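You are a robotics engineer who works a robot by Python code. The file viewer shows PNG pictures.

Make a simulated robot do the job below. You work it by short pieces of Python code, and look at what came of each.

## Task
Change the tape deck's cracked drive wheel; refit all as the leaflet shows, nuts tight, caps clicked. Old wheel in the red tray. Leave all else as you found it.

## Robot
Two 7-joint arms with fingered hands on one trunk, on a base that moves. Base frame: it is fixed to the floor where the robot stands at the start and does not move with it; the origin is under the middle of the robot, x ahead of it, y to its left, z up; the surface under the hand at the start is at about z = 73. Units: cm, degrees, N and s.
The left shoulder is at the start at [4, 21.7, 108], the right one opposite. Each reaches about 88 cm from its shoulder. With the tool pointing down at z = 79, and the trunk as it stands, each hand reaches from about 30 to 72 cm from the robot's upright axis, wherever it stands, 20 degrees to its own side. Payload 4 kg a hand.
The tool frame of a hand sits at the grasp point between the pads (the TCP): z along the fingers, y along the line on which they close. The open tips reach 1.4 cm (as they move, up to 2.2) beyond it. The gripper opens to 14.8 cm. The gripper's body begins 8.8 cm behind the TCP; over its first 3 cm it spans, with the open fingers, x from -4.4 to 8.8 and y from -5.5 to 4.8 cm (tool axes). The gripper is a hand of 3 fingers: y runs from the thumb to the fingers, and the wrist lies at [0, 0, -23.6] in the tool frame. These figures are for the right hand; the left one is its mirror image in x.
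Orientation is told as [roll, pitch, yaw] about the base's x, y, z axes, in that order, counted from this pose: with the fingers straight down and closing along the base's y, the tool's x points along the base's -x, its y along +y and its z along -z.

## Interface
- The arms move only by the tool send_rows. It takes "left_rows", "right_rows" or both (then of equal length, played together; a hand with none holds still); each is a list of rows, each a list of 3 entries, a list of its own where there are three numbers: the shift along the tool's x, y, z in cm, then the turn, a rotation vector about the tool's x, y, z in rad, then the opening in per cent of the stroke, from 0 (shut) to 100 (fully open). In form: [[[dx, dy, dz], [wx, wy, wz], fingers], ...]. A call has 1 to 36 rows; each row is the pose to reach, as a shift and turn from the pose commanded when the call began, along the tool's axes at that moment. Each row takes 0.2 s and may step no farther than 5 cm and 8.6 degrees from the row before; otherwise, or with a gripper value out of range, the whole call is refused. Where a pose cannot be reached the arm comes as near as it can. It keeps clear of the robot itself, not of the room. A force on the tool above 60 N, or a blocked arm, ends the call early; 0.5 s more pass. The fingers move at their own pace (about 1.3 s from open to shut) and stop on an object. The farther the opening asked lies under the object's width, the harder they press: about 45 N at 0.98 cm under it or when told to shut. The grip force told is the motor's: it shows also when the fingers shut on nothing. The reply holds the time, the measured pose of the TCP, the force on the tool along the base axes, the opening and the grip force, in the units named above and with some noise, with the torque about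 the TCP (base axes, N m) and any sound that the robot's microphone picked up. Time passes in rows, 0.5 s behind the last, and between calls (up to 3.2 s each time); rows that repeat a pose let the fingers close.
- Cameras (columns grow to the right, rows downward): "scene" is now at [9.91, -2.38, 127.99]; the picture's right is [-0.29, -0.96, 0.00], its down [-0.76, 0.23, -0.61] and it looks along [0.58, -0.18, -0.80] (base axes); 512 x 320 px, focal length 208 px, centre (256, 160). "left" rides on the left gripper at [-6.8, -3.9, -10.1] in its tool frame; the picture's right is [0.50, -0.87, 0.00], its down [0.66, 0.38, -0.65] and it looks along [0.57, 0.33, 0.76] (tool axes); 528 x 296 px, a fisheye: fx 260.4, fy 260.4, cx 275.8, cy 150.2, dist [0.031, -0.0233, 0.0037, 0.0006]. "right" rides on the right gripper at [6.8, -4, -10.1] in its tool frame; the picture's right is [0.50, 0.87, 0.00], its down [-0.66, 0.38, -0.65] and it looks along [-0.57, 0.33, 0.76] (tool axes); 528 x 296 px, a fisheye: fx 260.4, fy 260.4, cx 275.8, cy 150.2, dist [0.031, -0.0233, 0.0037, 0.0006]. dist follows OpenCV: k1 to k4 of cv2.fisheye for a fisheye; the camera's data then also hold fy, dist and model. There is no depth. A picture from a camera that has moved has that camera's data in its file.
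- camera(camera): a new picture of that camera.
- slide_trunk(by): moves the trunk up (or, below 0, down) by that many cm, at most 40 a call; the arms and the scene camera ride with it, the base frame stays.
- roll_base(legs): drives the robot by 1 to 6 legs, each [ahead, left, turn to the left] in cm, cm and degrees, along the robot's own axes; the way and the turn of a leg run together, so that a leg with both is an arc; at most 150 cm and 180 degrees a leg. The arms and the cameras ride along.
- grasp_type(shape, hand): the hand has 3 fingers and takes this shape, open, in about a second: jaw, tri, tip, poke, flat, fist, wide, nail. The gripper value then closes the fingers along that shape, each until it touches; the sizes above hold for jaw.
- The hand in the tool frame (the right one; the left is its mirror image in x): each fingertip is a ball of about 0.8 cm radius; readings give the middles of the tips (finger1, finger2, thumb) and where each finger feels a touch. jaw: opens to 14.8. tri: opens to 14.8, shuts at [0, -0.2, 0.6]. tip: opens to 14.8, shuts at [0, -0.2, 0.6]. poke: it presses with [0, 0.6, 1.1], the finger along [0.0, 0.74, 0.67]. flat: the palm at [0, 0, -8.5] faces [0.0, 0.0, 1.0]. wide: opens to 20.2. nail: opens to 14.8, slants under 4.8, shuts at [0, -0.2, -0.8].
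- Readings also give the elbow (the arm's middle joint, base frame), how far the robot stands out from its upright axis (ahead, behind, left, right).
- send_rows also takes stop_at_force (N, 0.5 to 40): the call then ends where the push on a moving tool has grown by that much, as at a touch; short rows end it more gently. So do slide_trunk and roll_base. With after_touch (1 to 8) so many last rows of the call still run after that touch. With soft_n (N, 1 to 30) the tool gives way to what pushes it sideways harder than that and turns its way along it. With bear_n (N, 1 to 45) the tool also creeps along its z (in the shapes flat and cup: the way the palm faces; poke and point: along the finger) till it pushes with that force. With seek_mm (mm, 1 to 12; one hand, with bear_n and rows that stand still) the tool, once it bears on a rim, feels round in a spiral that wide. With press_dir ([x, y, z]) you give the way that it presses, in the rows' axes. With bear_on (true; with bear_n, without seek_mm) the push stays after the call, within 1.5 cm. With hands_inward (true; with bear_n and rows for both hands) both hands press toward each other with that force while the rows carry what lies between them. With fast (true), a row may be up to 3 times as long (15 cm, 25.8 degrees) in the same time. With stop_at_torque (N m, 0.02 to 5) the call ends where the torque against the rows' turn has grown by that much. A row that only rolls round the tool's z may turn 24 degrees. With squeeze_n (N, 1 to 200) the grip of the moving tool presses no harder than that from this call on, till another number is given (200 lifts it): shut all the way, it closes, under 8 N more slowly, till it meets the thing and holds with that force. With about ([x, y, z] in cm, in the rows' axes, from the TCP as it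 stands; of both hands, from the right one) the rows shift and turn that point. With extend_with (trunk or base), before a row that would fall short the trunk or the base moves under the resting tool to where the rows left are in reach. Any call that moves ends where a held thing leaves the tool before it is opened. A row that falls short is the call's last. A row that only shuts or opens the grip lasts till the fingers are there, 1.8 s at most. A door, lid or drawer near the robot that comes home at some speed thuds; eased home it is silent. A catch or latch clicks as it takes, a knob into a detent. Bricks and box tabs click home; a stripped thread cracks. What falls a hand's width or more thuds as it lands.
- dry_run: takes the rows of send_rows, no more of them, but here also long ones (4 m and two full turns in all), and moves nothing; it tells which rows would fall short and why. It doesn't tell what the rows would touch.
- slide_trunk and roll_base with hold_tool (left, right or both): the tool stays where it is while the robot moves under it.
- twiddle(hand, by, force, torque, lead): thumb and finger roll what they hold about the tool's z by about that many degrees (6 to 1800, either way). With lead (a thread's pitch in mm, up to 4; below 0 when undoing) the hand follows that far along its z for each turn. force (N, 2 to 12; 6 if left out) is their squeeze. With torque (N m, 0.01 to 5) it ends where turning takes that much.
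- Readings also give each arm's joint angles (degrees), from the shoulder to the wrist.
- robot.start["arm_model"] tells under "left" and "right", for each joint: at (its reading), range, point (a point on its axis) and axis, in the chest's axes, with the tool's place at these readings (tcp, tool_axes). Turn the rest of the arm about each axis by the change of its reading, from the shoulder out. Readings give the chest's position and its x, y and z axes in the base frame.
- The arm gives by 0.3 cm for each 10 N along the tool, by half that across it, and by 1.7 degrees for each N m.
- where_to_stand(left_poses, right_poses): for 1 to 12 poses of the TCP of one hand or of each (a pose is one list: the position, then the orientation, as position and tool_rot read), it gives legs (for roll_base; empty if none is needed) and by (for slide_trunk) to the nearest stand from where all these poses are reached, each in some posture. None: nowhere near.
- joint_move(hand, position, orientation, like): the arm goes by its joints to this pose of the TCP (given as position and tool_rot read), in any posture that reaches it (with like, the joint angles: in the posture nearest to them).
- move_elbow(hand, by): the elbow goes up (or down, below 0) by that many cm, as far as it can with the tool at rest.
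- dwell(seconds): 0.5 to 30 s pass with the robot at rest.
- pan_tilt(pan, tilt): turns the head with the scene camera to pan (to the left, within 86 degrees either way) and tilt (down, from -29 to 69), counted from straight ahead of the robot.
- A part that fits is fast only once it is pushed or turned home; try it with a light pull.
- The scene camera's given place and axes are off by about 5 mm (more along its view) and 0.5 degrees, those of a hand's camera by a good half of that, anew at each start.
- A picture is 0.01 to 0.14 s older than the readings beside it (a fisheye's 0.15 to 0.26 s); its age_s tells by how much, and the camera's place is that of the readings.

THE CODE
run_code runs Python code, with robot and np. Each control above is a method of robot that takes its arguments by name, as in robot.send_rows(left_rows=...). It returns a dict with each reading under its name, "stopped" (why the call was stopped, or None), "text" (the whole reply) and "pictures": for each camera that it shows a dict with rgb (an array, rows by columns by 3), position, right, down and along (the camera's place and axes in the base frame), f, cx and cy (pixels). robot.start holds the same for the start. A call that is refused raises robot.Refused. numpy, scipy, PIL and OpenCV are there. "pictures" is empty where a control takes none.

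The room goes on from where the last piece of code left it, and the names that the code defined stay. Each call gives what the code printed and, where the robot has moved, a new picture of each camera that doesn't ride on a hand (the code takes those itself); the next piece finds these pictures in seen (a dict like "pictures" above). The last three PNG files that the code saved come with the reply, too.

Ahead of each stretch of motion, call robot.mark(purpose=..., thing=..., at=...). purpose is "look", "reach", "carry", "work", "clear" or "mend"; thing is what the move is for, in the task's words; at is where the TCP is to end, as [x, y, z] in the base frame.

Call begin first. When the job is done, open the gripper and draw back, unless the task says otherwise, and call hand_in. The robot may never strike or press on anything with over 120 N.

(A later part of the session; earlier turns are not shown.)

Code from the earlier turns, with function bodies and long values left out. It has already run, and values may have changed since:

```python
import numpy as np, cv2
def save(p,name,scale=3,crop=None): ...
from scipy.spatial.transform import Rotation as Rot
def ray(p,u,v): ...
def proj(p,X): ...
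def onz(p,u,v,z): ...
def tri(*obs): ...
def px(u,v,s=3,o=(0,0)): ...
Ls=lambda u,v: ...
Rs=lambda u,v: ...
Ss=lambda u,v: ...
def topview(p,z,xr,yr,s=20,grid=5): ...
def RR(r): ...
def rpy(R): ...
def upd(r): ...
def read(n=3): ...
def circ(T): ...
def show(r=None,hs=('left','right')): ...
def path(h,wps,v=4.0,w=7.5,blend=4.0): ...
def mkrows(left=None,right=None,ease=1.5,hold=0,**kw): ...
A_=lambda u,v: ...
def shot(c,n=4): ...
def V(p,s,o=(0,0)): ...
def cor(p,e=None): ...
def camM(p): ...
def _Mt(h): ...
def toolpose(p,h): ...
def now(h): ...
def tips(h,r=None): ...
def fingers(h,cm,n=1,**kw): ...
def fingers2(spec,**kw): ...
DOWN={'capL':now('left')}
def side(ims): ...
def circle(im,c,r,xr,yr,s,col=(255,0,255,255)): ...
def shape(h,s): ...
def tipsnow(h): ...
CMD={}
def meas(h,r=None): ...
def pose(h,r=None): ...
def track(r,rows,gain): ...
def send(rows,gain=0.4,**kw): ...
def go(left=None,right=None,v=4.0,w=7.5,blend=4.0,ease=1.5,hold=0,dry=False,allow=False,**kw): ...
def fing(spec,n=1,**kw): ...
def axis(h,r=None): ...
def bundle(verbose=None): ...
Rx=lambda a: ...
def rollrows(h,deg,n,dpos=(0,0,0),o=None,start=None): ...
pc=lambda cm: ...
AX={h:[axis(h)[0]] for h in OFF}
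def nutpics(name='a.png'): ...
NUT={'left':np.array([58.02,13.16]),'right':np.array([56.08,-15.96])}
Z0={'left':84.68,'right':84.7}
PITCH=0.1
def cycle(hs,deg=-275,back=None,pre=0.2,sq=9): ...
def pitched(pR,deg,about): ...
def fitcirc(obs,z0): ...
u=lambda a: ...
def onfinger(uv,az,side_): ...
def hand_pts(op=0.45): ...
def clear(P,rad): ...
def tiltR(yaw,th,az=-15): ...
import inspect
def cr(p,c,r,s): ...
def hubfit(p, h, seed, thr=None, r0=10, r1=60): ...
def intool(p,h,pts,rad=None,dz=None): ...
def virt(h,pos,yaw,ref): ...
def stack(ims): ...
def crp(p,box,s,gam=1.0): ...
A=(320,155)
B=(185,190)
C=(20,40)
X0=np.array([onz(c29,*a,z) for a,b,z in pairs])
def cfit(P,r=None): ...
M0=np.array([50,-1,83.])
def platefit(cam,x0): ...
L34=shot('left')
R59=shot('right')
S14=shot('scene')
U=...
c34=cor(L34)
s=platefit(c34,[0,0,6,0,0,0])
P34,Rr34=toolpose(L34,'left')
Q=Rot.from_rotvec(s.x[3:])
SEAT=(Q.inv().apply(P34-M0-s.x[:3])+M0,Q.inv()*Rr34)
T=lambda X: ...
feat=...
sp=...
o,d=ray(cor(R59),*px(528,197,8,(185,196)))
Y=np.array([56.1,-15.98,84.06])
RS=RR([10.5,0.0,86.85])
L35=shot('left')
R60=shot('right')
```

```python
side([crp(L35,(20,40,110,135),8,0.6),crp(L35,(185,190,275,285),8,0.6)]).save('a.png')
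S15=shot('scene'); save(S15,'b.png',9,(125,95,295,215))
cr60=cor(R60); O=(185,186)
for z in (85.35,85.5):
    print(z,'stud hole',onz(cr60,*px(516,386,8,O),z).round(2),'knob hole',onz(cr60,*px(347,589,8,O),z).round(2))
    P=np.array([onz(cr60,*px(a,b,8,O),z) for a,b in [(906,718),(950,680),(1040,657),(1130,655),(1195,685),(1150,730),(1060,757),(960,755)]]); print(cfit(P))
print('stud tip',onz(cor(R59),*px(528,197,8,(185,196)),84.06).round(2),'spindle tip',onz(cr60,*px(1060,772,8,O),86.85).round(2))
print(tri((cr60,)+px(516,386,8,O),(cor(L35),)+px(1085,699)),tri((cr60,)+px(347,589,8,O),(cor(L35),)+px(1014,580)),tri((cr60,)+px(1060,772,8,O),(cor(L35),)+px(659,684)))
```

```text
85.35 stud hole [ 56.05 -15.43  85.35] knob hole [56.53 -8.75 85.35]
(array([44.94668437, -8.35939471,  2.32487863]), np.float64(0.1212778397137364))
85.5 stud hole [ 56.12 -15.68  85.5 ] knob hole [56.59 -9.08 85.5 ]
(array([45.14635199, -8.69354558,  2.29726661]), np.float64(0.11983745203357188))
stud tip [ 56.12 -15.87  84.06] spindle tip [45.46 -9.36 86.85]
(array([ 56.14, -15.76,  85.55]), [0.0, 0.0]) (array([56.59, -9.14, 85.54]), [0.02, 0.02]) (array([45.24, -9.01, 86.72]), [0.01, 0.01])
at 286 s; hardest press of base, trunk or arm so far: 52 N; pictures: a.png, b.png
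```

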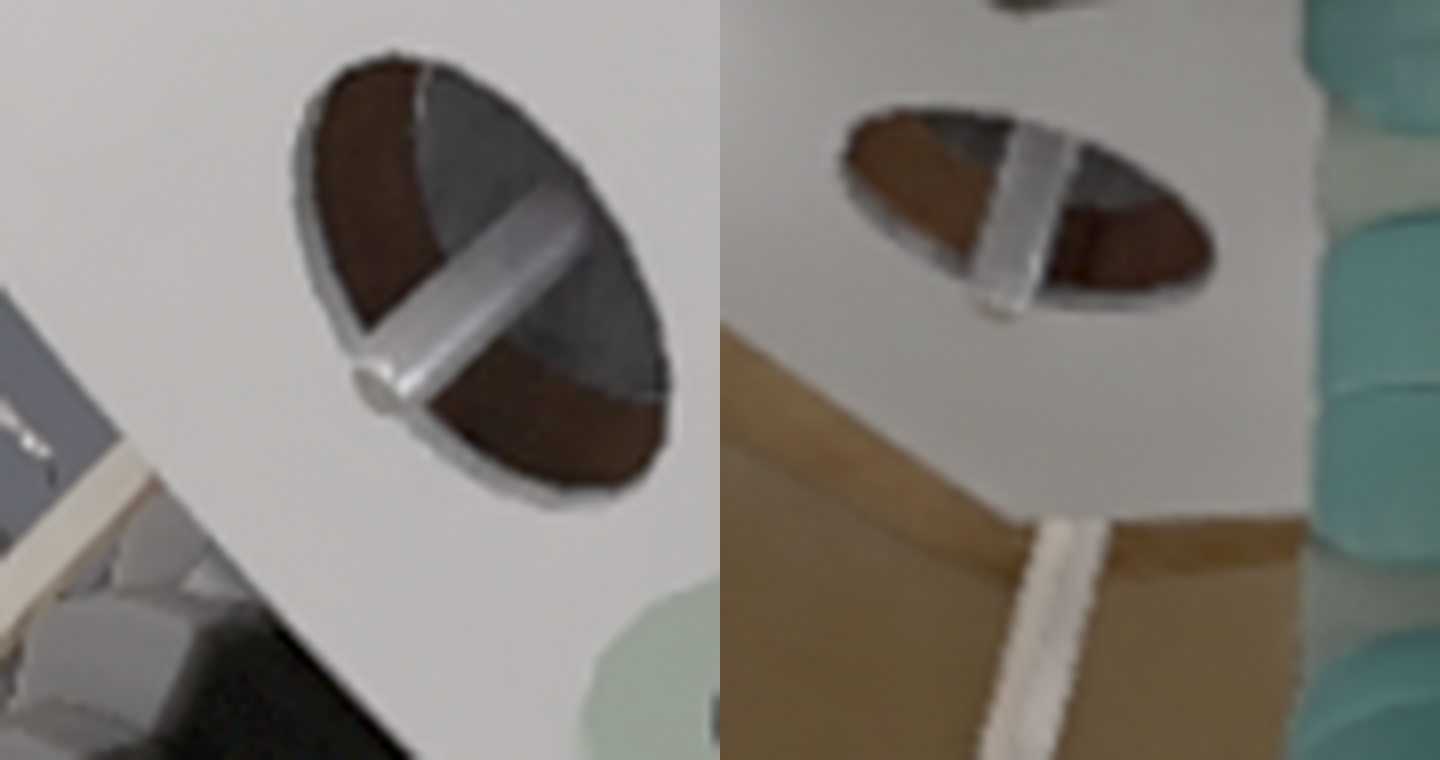

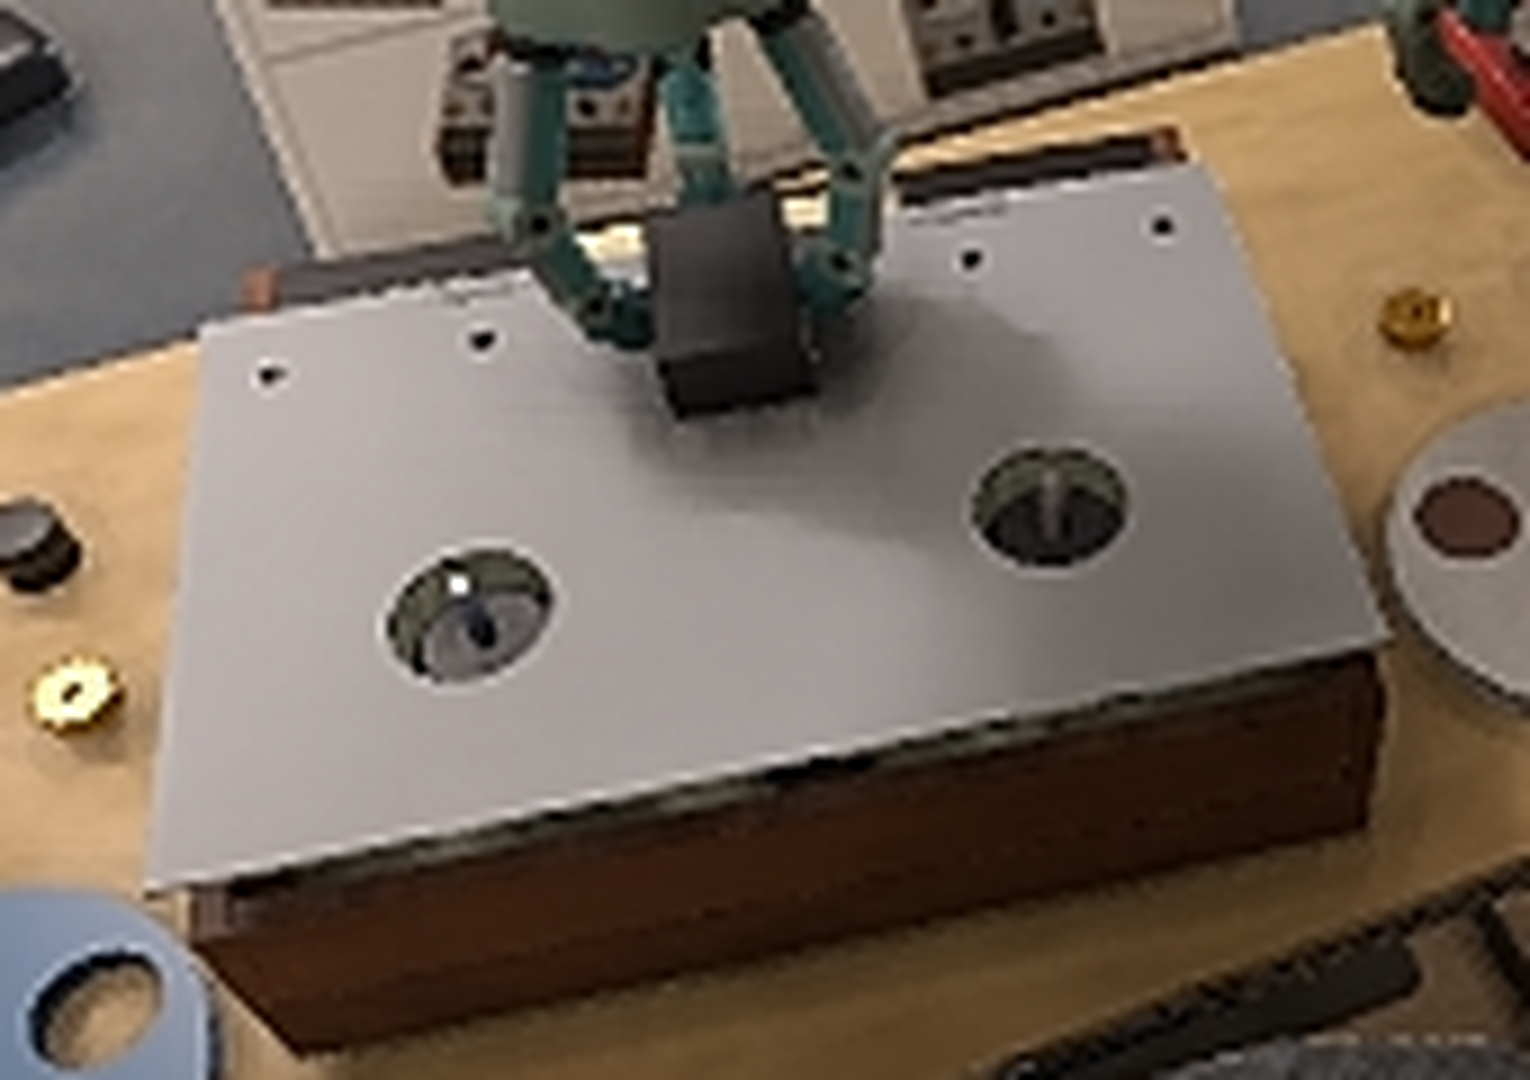

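```python
def lat(cam,edge,axispts,z,name):
    P=np.array([onz(cam,*e,z) for e in edge]); c,res=cfit(P)
    Aq=np.array([onz(cam,*a,z)[:2] for a in axispts]); o=np.array(cam['position'])[:2]
    d=(c[:2]-o)/np.linalg.norm(c[:2]-o); n=np.array([-d[1],d[0]])
    # the axis' image, put on the plane, is a line through the camera's foot point
    offs=[(c[:2]-(o+(a-o)*((c[:2]-o)@d)/((a-o)@d)))@n for a in Aq]
    print(name,'circle',c.round(2),'n',n.round(2),'hole minus axis',np.round(offs,2)); return n,np.mean(offs)
c35=cor(L35); cs=cor(S15); OS=(125,95)
E=[]
E.append(lat(c35,[px(a,b,8,C) for a,b in [(290,175),(317,90),(392,53),(482,80),(582,170),(652,305),(673,400),(650,477),(585,511),(467,477),(345,345)]],[px(376,390,8,C),px(470,300,8,C),px(555,220,8,C)],85.5,'L hubL'))
E.append(lat(c35,[px(a,b,8,B) for a,b in [(118,160),(142,122),(220,105),(350,136),(450,198),(498,258),(400,311),(250,282)]],[px(280,305,8,B),px(300,225,8,B),px(325,140,8,B)],85.5,'L hubR'))
E.append(lat(cr60,[px(a,b,8,O) for a,b in [(906,718),(950,680),(1040,657),(1130,655),(1195,685),(1150,730),(1060,757),(960,755)]],[px(1060,770,8,O),px(1056,715,8,O),px(1053,675,8,O)],85.5,'R hubR'))
E.append(lat(cs,[px(a,b,9,OS) for a,b in [(386,625),(420,568),(490,547),(545,570),(555,605),(520,660),(450,684),(400,665)]],[px(459,583,9,OS),px(483,630,9,OS)],85.5,'S hubL'))
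E.append(lat(cs,[px(a,b,9,OS) for a,b in [(973,508),(995,465),(1050,447),(1105,462),(1128,503),(1108,548),(1050,567),(995,550)]],[px(1047,478,9,OS),px(1050,525,9,OS)],85.5,'S hubR'))
N=np.array([e[0] for e in E]); print(np.linalg.lstsq(N,np.array([e[1] for e in E]),rcond=None)[0].round(2))
```

```text
L hubL circle [46.35  8.03  2.35] n [-0.18 -0.98] hole minus axis [-0.06 -0.04 -0.  ]
L hubR circle [45.12 -9.07  2.32] n [ 0.62 -0.78] hole minus axis [-0.06 -0.01  0.01]
R hubR circle [45.15 -8.69  2.3 ] n [-0.86 -0.51] hole minus axis [-0.08 -0.09 -0.1 ]
S hubL circle [46.54  7.96  2.43] n [-0.27  0.96] hole minus axis [0.1  0.09]
S hubR circle [45.36 -9.05  2.35] n [0.18 0.98] hole minus axis [-0.03 -0.08]
[0.02 0.03]
at 286 s; hardest press of base, trunk or arm so far: 52 N; pictures: none, as the robot has not moved
```

```python
p,R=CMD['left']; print(p)
q=np.array([p[0],p[1]-0.08])
r=go(left=[(np.r_[q,87.2],R,0),(np.r_[q,84.8],R,0)],v=0.2,ease=0,blend=0.1,stop_at_force=3.5)
L36=shot('left'); R61=shot('right'); save(L36,'a.png',3); save(R61,'b.png',8,(185,186,365,296)); print(meas('left')[0],rpy(meas('left')[1]))
```

```text
[56.70042014 -1.35043302 87.50003781]
t 289.3 stopped: None
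  left [56.66, -1.48, 84.89] [10.4, 0.2, 87.0] F [-0.1, -0.5, -3.7] M [0.03, -0.3, 0.03] w 4.56 g 34.8 tips [[-2.78, 1.47, 0.47], [2.67, 1.49, 0.49], [0.02, -2.59, 0.43]]
  | left_touch: [[-2.3, 1.48, 0.5], [2.28, 1.55, 0.55], [0.02, -2.09, 0.48]]
  | left joints allow a turn about the tool's z of: [180.0, -160.0]
  | hardest press of base, trunk or arm so far: 52 N
[56.71045496 -1.38729208 84.96190343] [10.44883922  0.1589071  86.9295897 ]
at 289 s; hardest press of base, trunk or arm so far: 52 N; pictures: scene, a.png, b.png
```

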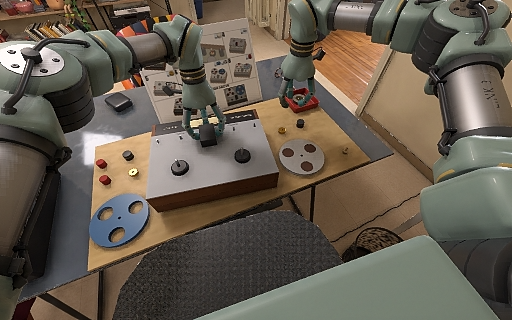

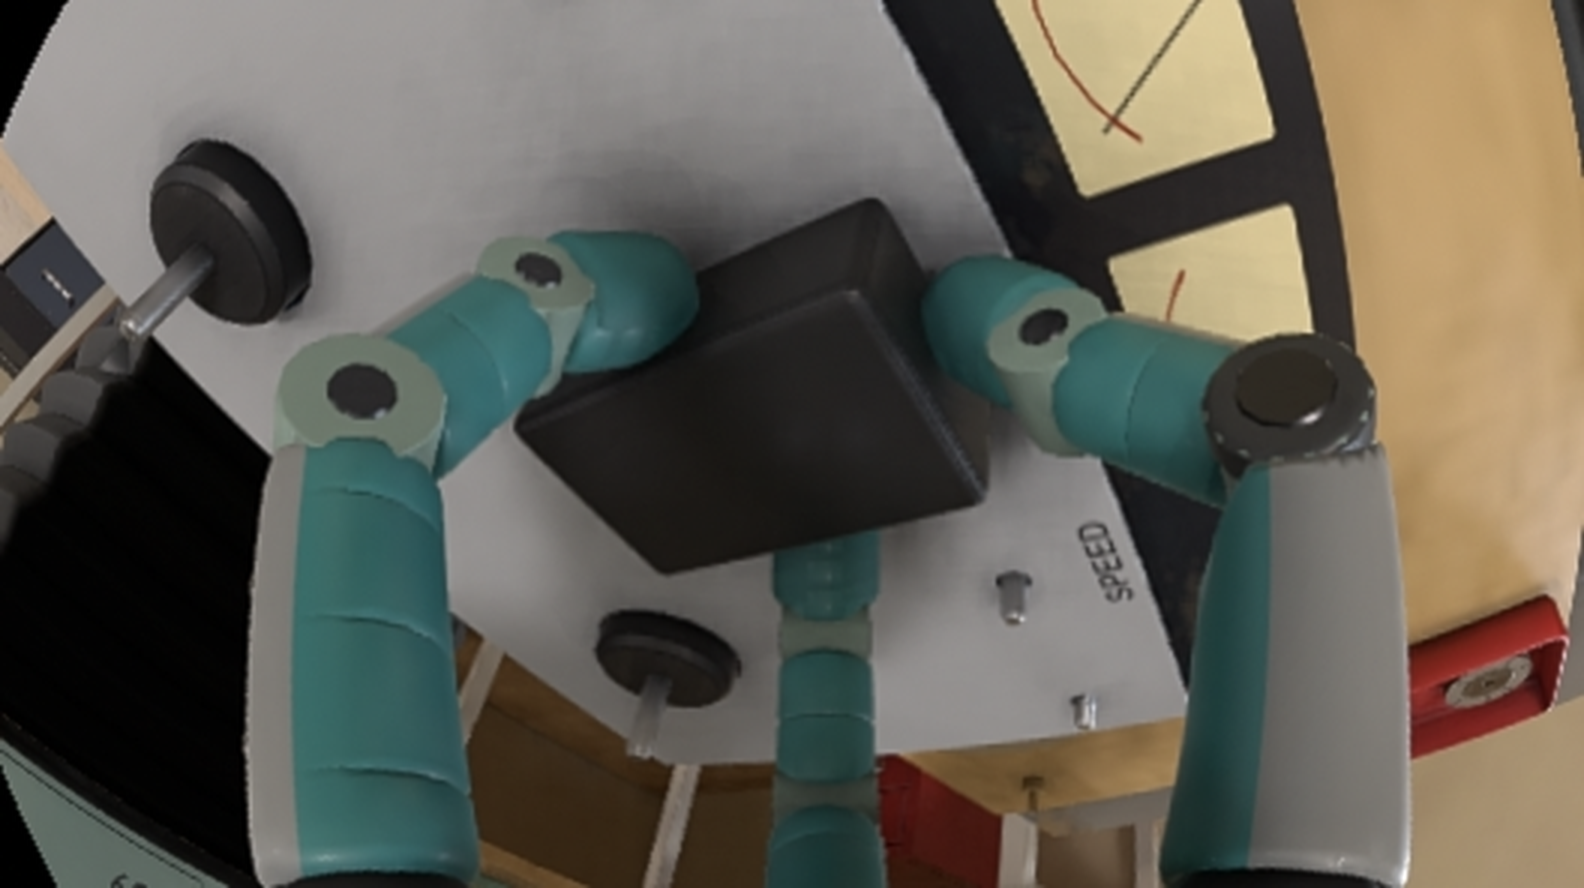

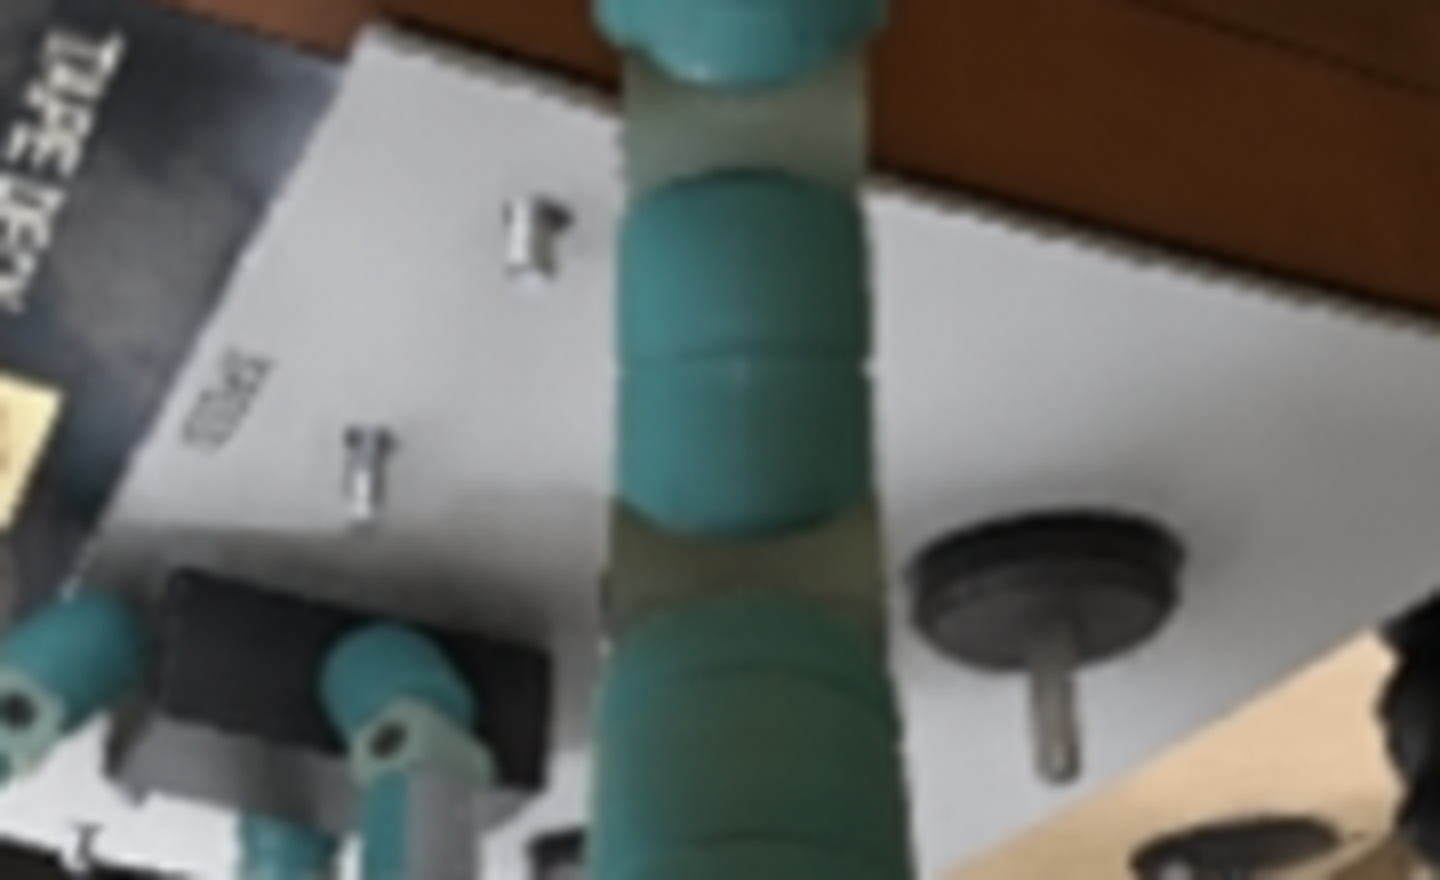

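```python
robot.mark(purpose='clear',thing='top plate',at=[56.5,-1.3,89])
r=fing({'left':5.6},n=1)
L37=shot('left'); R62=shot('right'); save(L37,'a.png',3); save(R62,'b.png',8,(185,166,405,296))
print(onz(cor(R59),*px(806,209),75.55).round(2), DOWN['nutR'][0],DOWN['nutL'][0],NUT,Z0,PITCH)
print([a.round(2) for a in AX['left']],[a.round(2) for a in AX['right']])
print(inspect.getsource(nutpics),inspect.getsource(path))
```

```text
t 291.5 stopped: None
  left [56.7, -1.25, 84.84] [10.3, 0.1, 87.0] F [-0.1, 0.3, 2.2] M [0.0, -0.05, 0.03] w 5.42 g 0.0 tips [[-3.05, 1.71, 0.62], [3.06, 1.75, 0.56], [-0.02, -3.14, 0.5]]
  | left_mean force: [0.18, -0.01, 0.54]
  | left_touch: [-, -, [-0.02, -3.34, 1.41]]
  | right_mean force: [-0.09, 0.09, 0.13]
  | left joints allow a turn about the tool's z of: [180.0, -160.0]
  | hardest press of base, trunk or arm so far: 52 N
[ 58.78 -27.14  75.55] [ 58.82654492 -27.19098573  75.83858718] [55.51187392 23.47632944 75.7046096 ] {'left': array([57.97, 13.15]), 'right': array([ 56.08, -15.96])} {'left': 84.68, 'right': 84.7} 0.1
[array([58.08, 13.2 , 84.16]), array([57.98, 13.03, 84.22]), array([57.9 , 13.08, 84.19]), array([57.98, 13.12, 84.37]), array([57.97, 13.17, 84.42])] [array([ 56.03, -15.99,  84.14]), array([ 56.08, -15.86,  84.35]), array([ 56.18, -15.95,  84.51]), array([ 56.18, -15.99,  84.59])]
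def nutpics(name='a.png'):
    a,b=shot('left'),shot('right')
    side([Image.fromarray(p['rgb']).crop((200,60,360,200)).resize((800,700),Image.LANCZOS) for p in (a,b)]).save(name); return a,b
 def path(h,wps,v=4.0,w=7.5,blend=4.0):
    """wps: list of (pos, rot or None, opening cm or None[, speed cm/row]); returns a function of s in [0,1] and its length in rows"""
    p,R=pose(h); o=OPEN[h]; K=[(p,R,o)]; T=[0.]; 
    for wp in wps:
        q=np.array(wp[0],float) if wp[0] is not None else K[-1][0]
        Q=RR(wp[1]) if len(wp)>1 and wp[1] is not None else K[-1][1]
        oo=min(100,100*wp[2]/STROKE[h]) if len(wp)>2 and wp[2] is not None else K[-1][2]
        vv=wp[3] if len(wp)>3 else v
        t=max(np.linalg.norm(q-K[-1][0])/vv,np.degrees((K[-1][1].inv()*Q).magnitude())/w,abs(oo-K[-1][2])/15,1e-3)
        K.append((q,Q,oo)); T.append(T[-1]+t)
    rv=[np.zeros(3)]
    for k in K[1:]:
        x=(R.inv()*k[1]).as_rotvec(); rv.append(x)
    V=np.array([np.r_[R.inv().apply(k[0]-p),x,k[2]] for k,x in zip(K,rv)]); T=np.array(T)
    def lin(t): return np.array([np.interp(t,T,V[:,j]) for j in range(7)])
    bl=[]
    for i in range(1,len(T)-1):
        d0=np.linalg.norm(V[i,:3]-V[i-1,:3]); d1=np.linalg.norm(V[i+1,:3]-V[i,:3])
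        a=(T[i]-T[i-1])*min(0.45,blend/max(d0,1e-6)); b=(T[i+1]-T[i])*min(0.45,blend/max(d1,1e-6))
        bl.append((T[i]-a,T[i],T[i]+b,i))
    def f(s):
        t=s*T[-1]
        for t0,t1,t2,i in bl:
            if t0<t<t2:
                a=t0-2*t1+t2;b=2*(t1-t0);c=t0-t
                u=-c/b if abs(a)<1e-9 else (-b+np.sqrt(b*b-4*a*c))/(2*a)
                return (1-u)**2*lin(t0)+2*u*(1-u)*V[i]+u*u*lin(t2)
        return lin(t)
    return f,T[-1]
at 291 s; hardest press of base, trunk or arm so far: 52 N; pictures: scene, a.png, b.png
```

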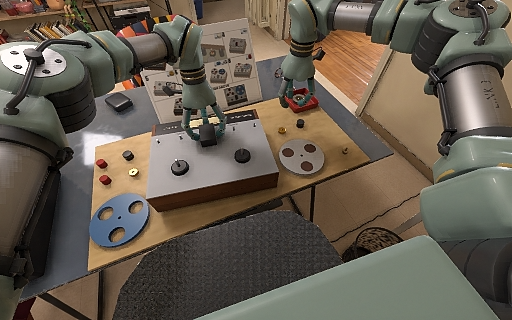

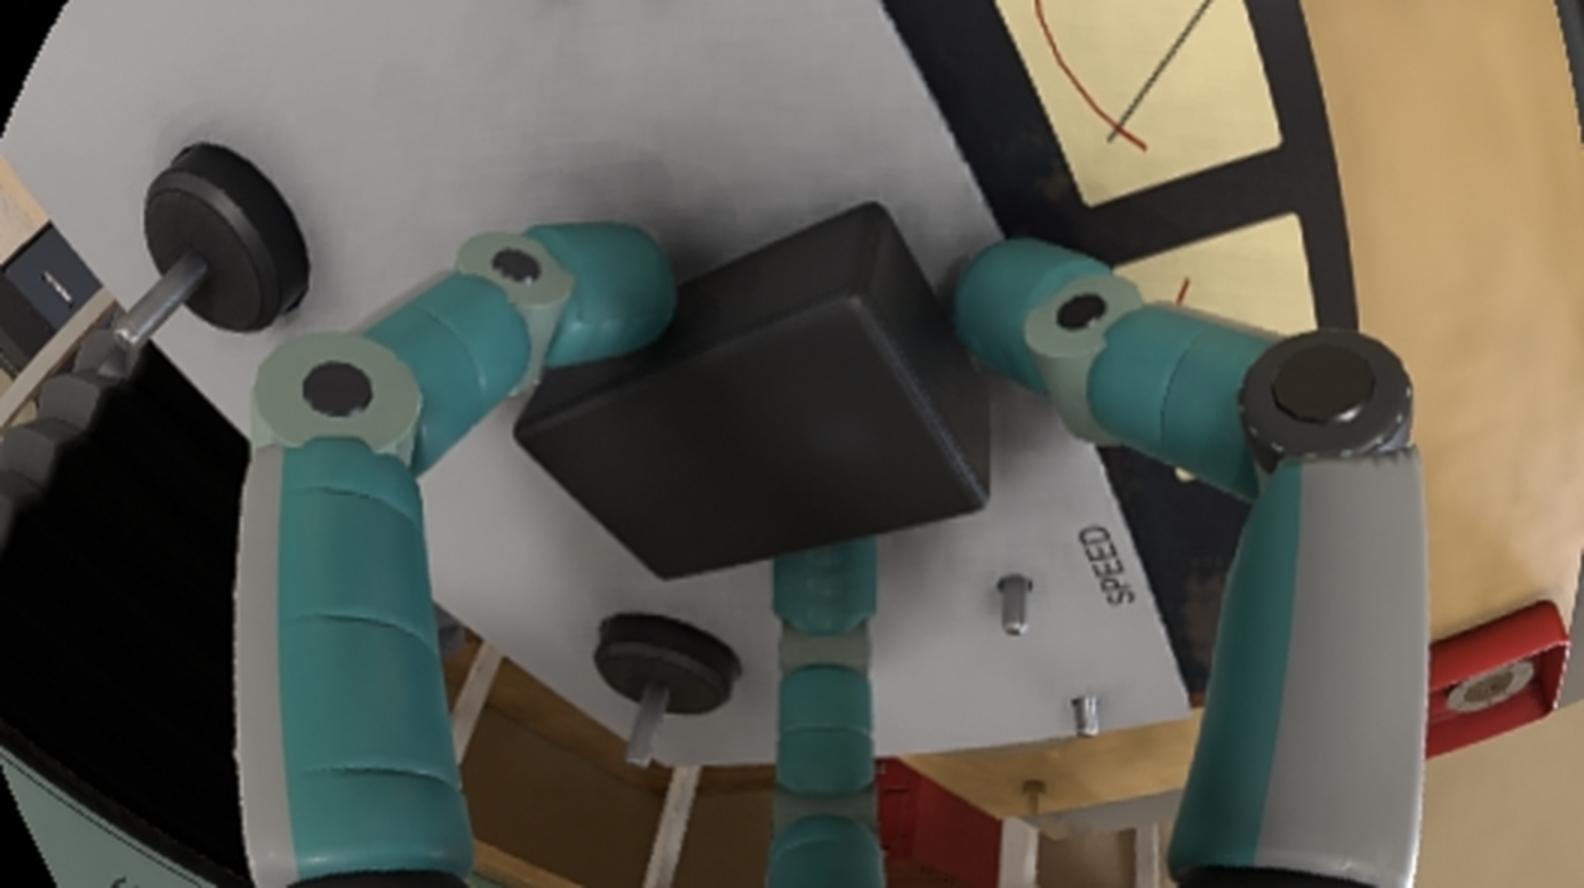

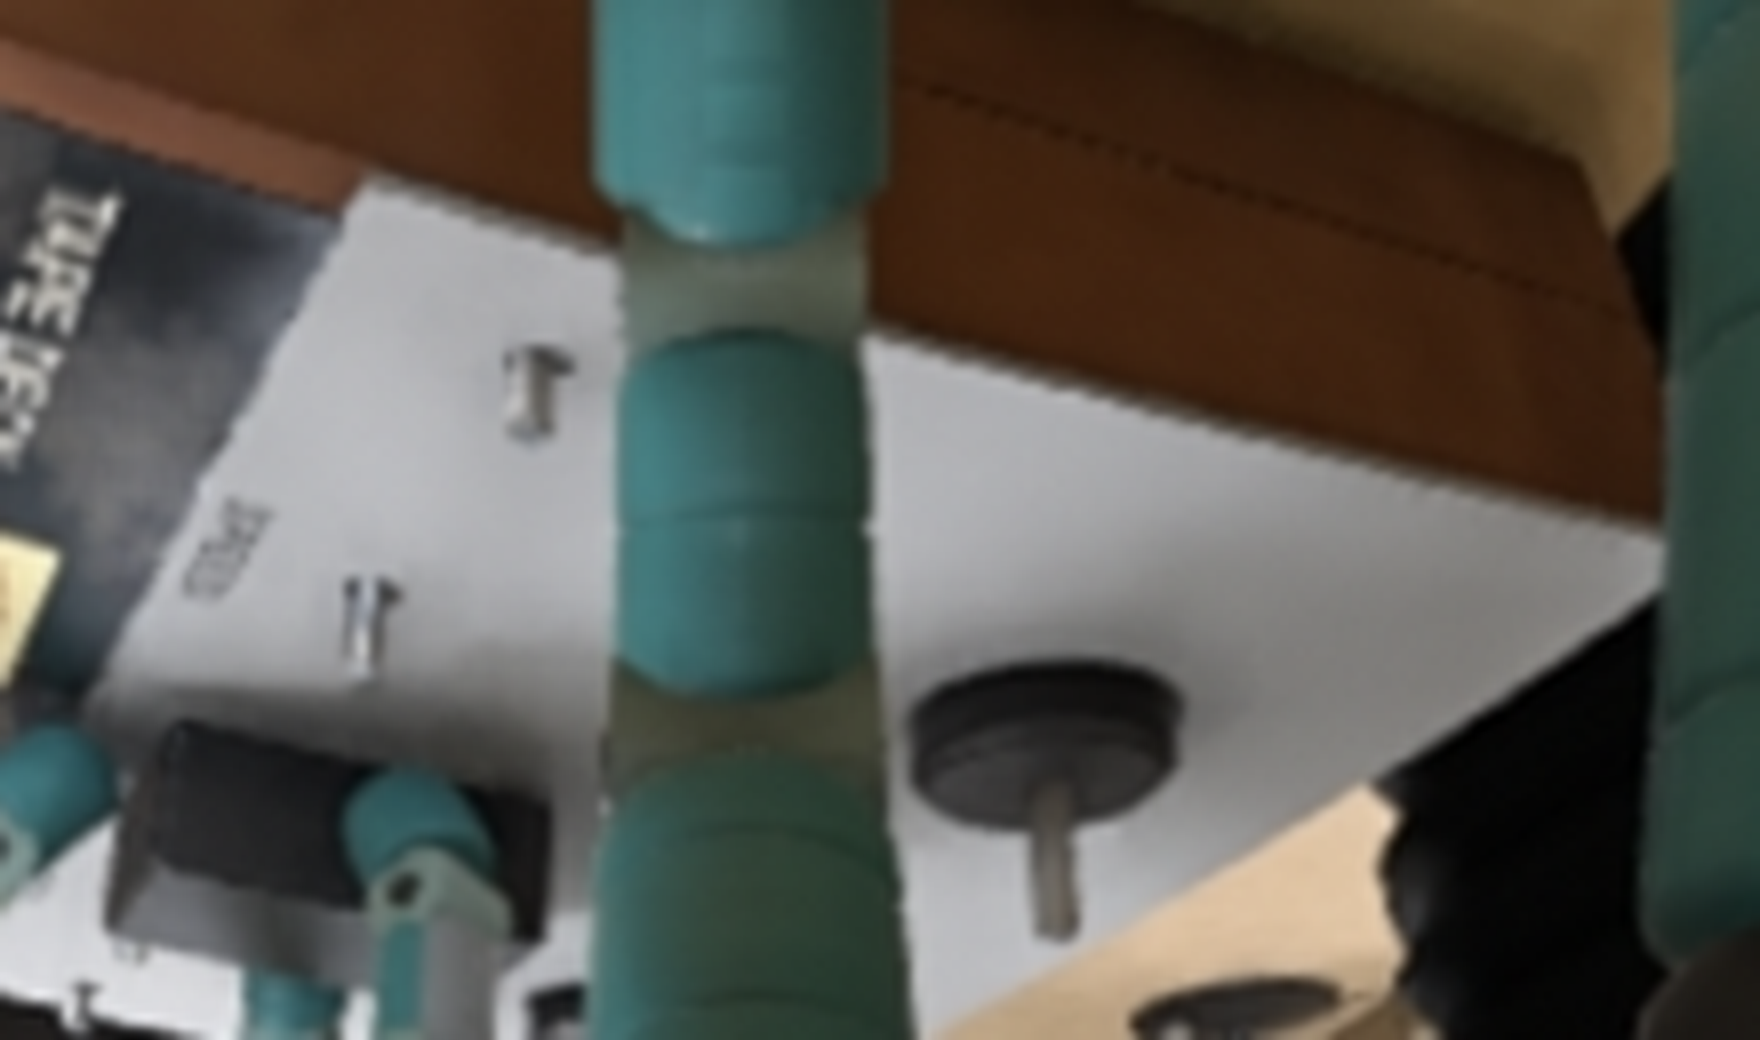

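```python
robot.mark(purpose='reach',thing='nuts',at=[55.51,23.48,75.75])
p,R=CMD['left']
r=go(left=[([p[0],p[1],89.0],R,5.6,1.5),([56.3,8,91],120,5.0),([55.51,23.48,89],185,4.2),([55.51,23.48,79],185,4.2,2.5)],
     right=[([58.78,-27.6,86],130,4.2),([58.78,-27.14,79],130,4.2,2.0)],v=3.5,blend=3)
a,b=nutpics(); 
print(a['position'])
```

```text
t 297.1 stopped: None
  left [55.43, 23.45, 78.86] [0.2, -0.1, -175.0] F [-0.5, -0.7, 0.3] M [0.01, -0.01, 0.01] w 4.25 g 0.1 tips [[-2.41, 1.49, 0.64], [2.51, 1.53, 0.55], [0.01, -2.9, 0.58]]
  right [58.69, -26.98, 78.96] [0.0, 0.3, 130.1] F [-0.2, -0.4, 1.2] M [0.0, -0.03, -0.03] w 4.19 g 0.0 tips [[2.55, 1.4, 0.61], [-2.52, 1.37, 0.69], [0.01, -2.87, 0.67]]
  | left joints allow a turn about the tool's z of: [290.0, -80.0]
  | right joints allow a turn about the tool's z of: [220.0, -140.0]
  | hardest press of base, trunk or arm so far: 52 N
[48.28 26.77 89.08]
at 297 s; hardest press of base, trunk or arm so far: 52 N; pictures: scene, a.png
```

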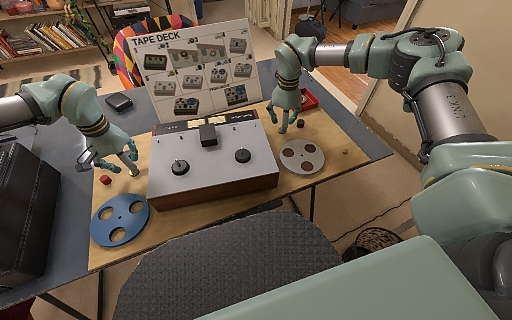

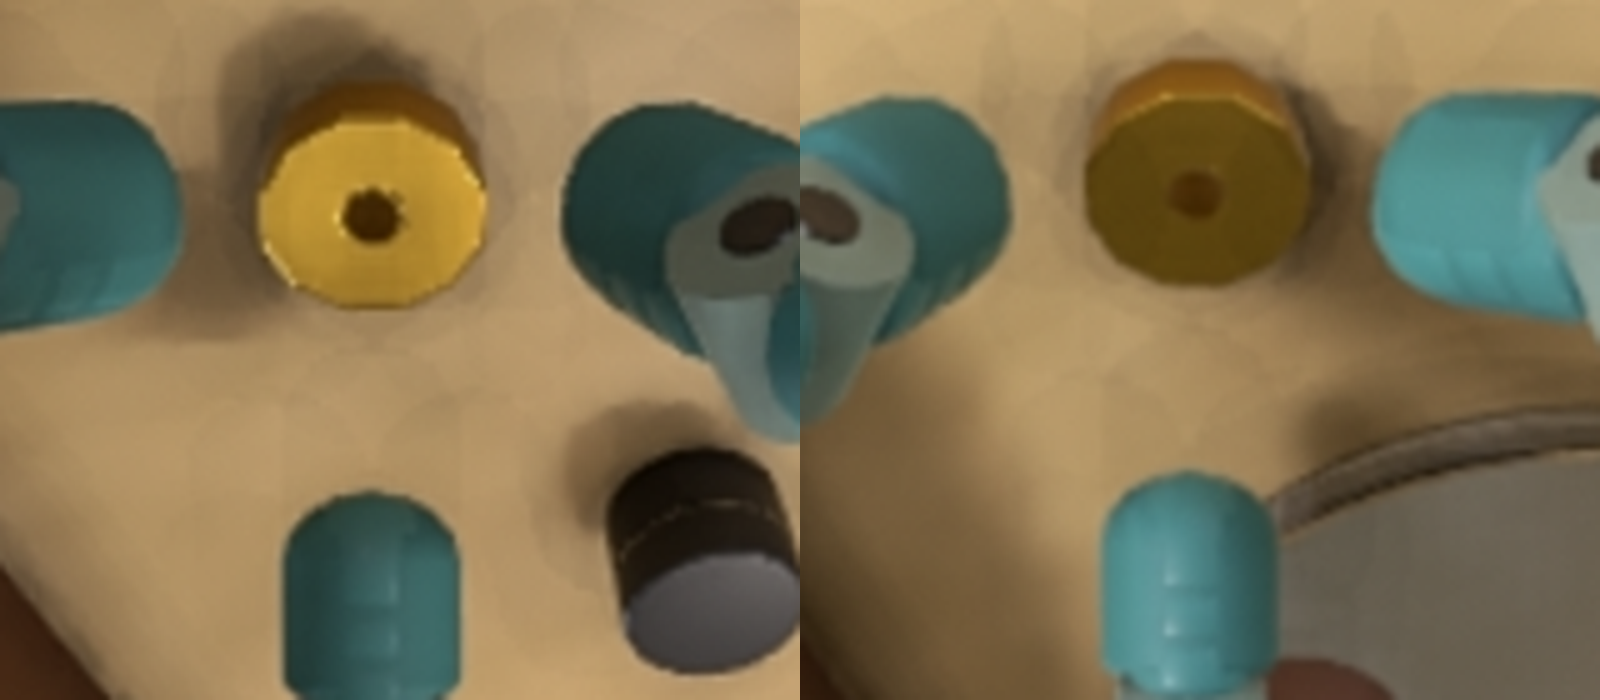

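```python
nl=onz(cor(a),*px(372,215,5,(200,60)),75.5); nr=onz(cor(b),*px(396,193,5,(200,60)),75.55); print(nl,nr)
tl=np.r_[0.5*(nl[:2]+[55.51,23.48]),75.75]; tr=np.r_[0.5*(nr[:2]+[58.78,-27.14]),75.80]
r=go(left=[(tl+[0,0,1.5],185,4.0),(tl,185,3.8)],right=[(tr+[0,0,1.5],130,4.0),(tr,130,3.8)],v=0.9,hold=0,stop_at_force=3)
r=fing({'left':0,'right':0},n=1,squeeze_n=7)
axis('left');axis('right'); a1,b1=nutpics()
```

```text
[55.5191863  23.26654684 75.5       ] [ 58.82830257 -27.03438902  75.55      ]
t 299.3 stopped: None
  left [55.51, 23.22, 75.75] [0.2, -0.1, -175.0] F [-1.1, 0.3, 2.1] M [0.05, 0.02, -0.01] w 3.83 g 0.1 tips [[-2.32, 1.26, 0.55], [2.28, 1.26, 0.57], [-0.03, -2.71, 0.57]]
  right [58.68, -26.99, 75.78] [0.0, 0.3, 130.1] F [0.4, -0.2, 0.3] M [0.02, -0.01, 0.02] w 3.93 g 0.1 tips [[2.42, 1.32, 0.54], [-2.33, 1.42, 0.69], [-0.05, -2.65, 0.5]]
  | left_touch: [[-2.29, 1.07, 1.57], [2.45, 1.01, 1.49], [-0.07, -3.0, 1.47]]
  | left joints allow a turn about the tool's z of: [290.0, -80.0]
  | right joints allow a turn about the tool's z of: [220.0, -140.0]
  | hardest press of base, trunk or arm so far: 52 N
t 300.9 stopped: None
  left [55.55, 23.31, 75.69] [0.0, 0.0, -174.7] F [-0.2, 2.4, 3.4] M [0.08, 0.01, 0.04] w 2.3 g 6.9 tips [[-1.49, 0.89, 0.52], [1.6, 0.84, 0.55], [-0.01, -1.99, 0.6]]
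  right [58.7, -26.95, 75.73] [0.0, 0.3, 130.1] F [-0.2, 0.5, 0.6] M [0.0, 0.0, 0.02] w 2.17 g 5.4 tips [[1.62, 0.99, 0.58], [-1.74, 0.9, 0.55], [-0.06, -1.79, 0.6]]
  | left_mean force: [-0.59, 1.67, 3.0]
  | left_touch: [[-1.0, 0.52, 0.48], [1.19, 0.46, 0.52], [-0.01, -1.7, 0.85]]
  | right_mean force: [0.01, -0.18, 0.13]
  | right_touch: [[1.12, 0.75, 0.56], [-1.08, 0.72, 0.64], [0.07, -1.21, 0.63]]
  | left joints allow a turn about the tool's z of: [290.0, -80.0]
  | right joints allow a turn about the tool's z of: [220.0, -140.0]
  | hardest press of base, trunk or arm so far: 52 N
left TCP [55.51 23.3  75.7 ] [   0.     0.  -174.7] centre in tool [ 0.04 -0.14] dia 2.09 axis [55.53 23.44 75.15]
right TCP [ 58.76 -26.85  75.65] [  0.    0.2 130.1] centre in tool [-0.04  0.09] dia 2.17 axis [ 58.66 -26.88  75.08]
at 301 s; hardest press of base, trunk or arm so far: 52 N; pictures: scene, a.png
```

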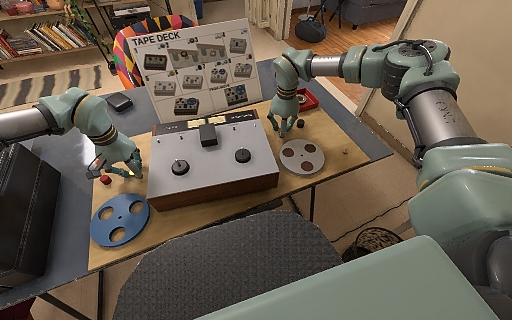

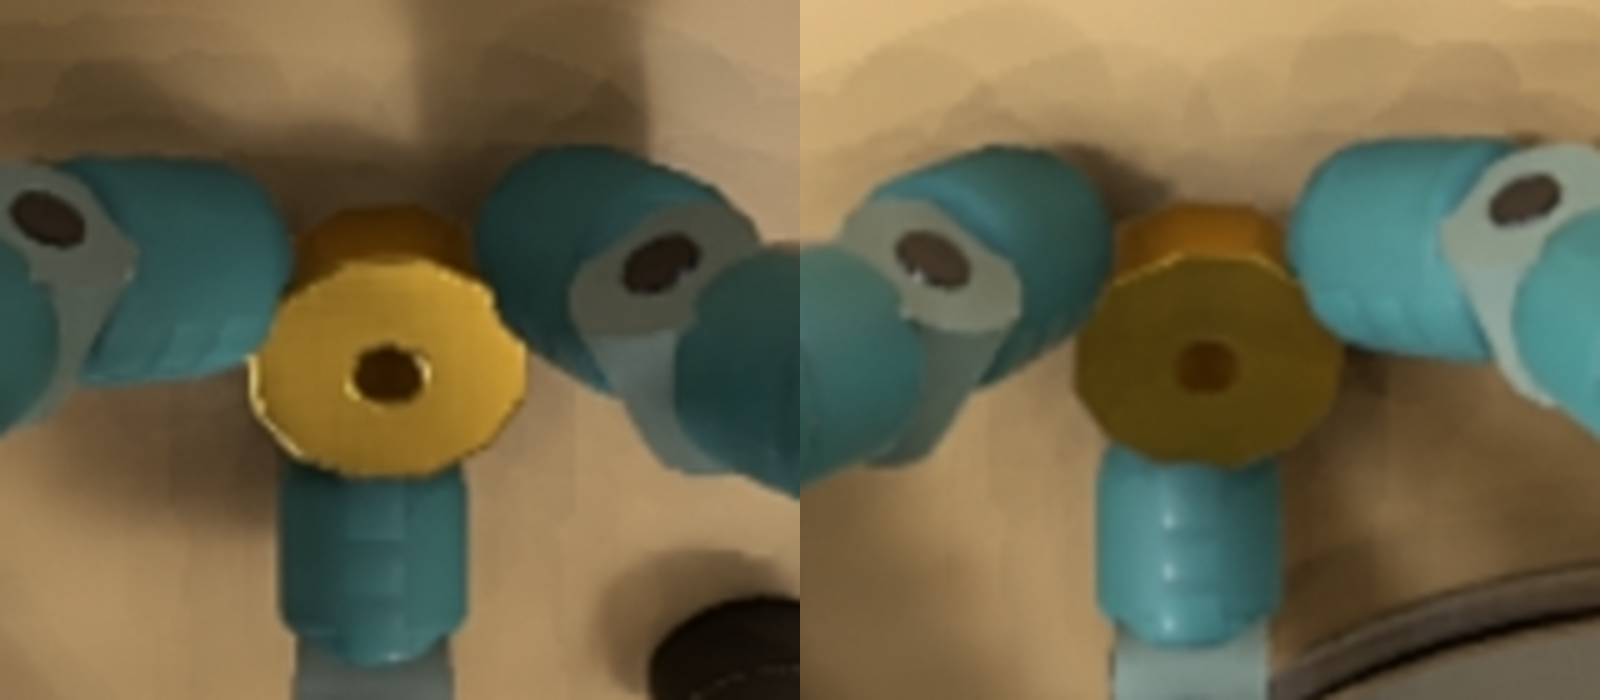

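```python
robot.mark(purpose='carry',thing='nuts',at=[57.97,13.15,85.0])
pl=CMD['left'][0]; pr=CMD['right'][0]
r=go(left=[([pl[0],pl[1],80],185,0,1.5),([55.8,22.5,88.5],190,0),([57.97,13.15,89.5],200,0,1.2),([57.97,13.15,87.3],200,0,0.5)],
     right=[([pr[0],pr[1],80],135,0,1.5),([58.6,-26,88.5],180,0),([56.1,-15.96,89.5],240,0),([56.1,-15.96,87.3],250,0,1.0)],v=2.5,blend=2.5,hold=2)
axis('left');axis('right'); a2,b2=nutpics()
```

```text
t 305.8 stopped: None
  left [58.05, 13.2, 87.22] [-0.1, -0.2, -159.9] F [-0.6, -0.5, -0.5] M [-0.03, -0.01, 0.05] w 2.25 g 7.8 tips [[-1.5, 0.86, 0.38], [1.6, 0.84, 0.55], [-0.01, -1.99, 0.6]]
  right [56.27, -15.97, 87.38] [-0.2, 0.1, -109.9] F [1.0, -0.4, -0.5] M [-0.02, 0.01, -0.04] w 2.11 g 7.4 tips [[1.64, 1.09, 0.63], [-1.6, 0.96, 0.51], [0.01, -1.66, 0.58]]
  | left_mean force: [0.08, 0.2, -0.16]
  | left_touch: [[-1.11, 0.5, 0.49], [1.24, 0.53, 0.48], [-0.06, -1.37, 0.58]]
  | right_mean force: [0.12, -0.14, -0.68]
  | right_touch: [[1.22, 0.68, 0.59], [-1.16, 0.77, 0.59], [0.06, -1.13, 0.56]]
  | left joints allow a turn about the tool's z of: [300.0, -40.0]
  | right joints allow a turn about the tool's z of: [330.0, -30.0]
  | hardest press of base, trunk or arm so far: 52 N
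left TCP [57.94 13.16 87.25] [  -0.    -0.2 -159.9] centre in tool [ 0.04 -0.15] dia 2.09 axis [57.93 13.31 86.74]
right TCP [ 56.22 -15.92  87.37] [-2.0e-01  1.0e-01 -1.1e+02] centre in tool [0.05 0.17] dia 2.06 axis [ 56.4  -15.93  86.8 ]
at 306 s; hardest press of base, trunk or arm so far: 52 N; pictures: scene, a.png
```

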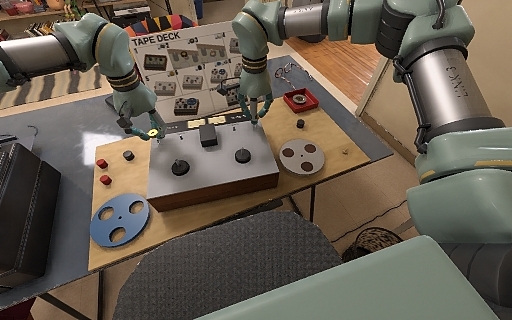

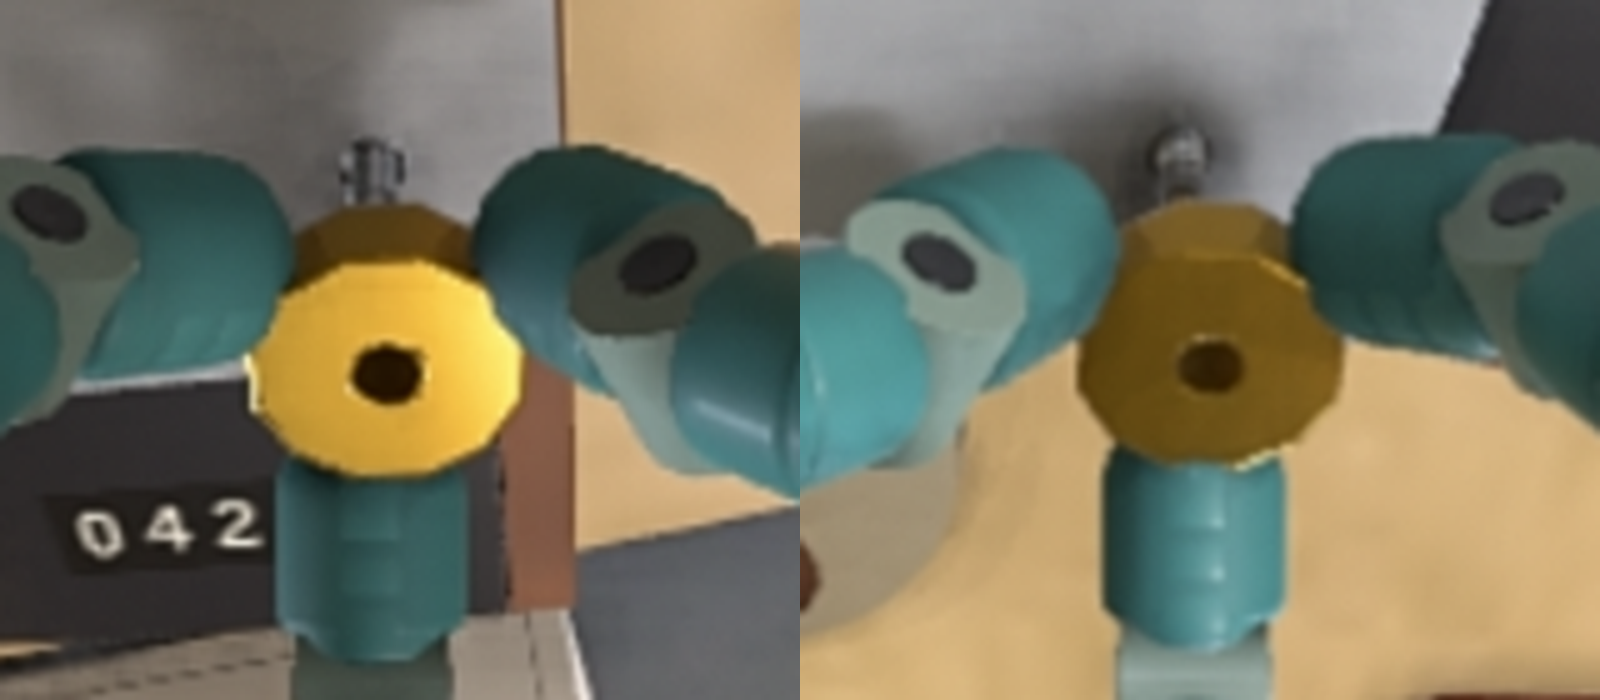

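```python
ON=(200,60)
def tl(p,h,uv,z=None,dz=None):
    P,R=toolpose(p,h); o,d=ray(cor(p),*uv)
    if z is not None: X=o+d*(z-o[2])/d[2]; return R.inv().apply(X-P).round(2),X.round(2)
    o=R.inv().apply(o-P); d=R.inv().apply(d); return (o+d*(dz-o[2])/d[2]).round(2)
print('stud L',tl(a2,'left',px(371,168,5,ON),z=83.0)); print('stud R',tl(b2,'right',px(380,155,5,ON),z=83.0))
eL_=[px(u_,v_,5,ON) for u_,v_ in [(252,380),(277,440),(335,475),(415,475),(490,445),(520,390),(495,300),(425,262),(345,262),(280,297)]]
eR_=[px(u_,v_,5,ON) for u_,v_ in [(278,370),(310,430),(370,463),(445,465),(515,435),(544,375),(470,258),(380,255),(310,290)]]
for rad in (1.25,1.3,1.35):
    print(rad,intool(a2,'left',eL_,rad=rad),intool(b2,'right',eR_,rad=rad))
for dz in (0,0.1,0.2,0.3): print(dz,tl(a2,'left',px(386,373,5,ON),dz=dz),tl(b2,'right',px(411,364,5,ON),dz=dz))
print(CMD['left'][0],CMD['right'][0])
```

```text
stud L (array([0.01, 0.07, 4.28]), array([57.86, 13.04, 83.  ]))
stud R (array([-0.15, -0.13,  4.36]), array([ 55.99, -15.96,  83.  ]))
1.25 (array([-0.377, -0.359, -0.633]), np.float64(0.018)) (array([ 0.405, -0.099, -0.61 ]), np.float64(0.012))
1.3 (array([-0.132, -0.217, -0.264]), np.float64(0.018)) (array([ 0.162,  0.057, -0.231]), np.float64(0.013))
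1.35 (array([ 0.114, -0.076,  0.105]), np.float64(0.019)) (array([-0.08 ,  0.214,  0.148]), np.float64(0.013))
0 [ 0.01 -0.14  0.  ] [0.02 0.11 0.  ]
0.1 [ 0.08 -0.1   0.1 ] [-0.04  0.15  0.1 ]
0.2 [ 0.14 -0.06  0.2 ] [-0.11  0.19  0.2 ]
0.3 [ 0.21 -0.03  0.3 ] [-0.17  0.23  0.3 ]
[57.95985122 13.1524003  87.28068711] [ 56.14886838 -15.94548796  87.3282128 ]
at 306 s; hardest press of base, trunk or arm so far: 52 N; pictures: none, as the robot has not moved
```

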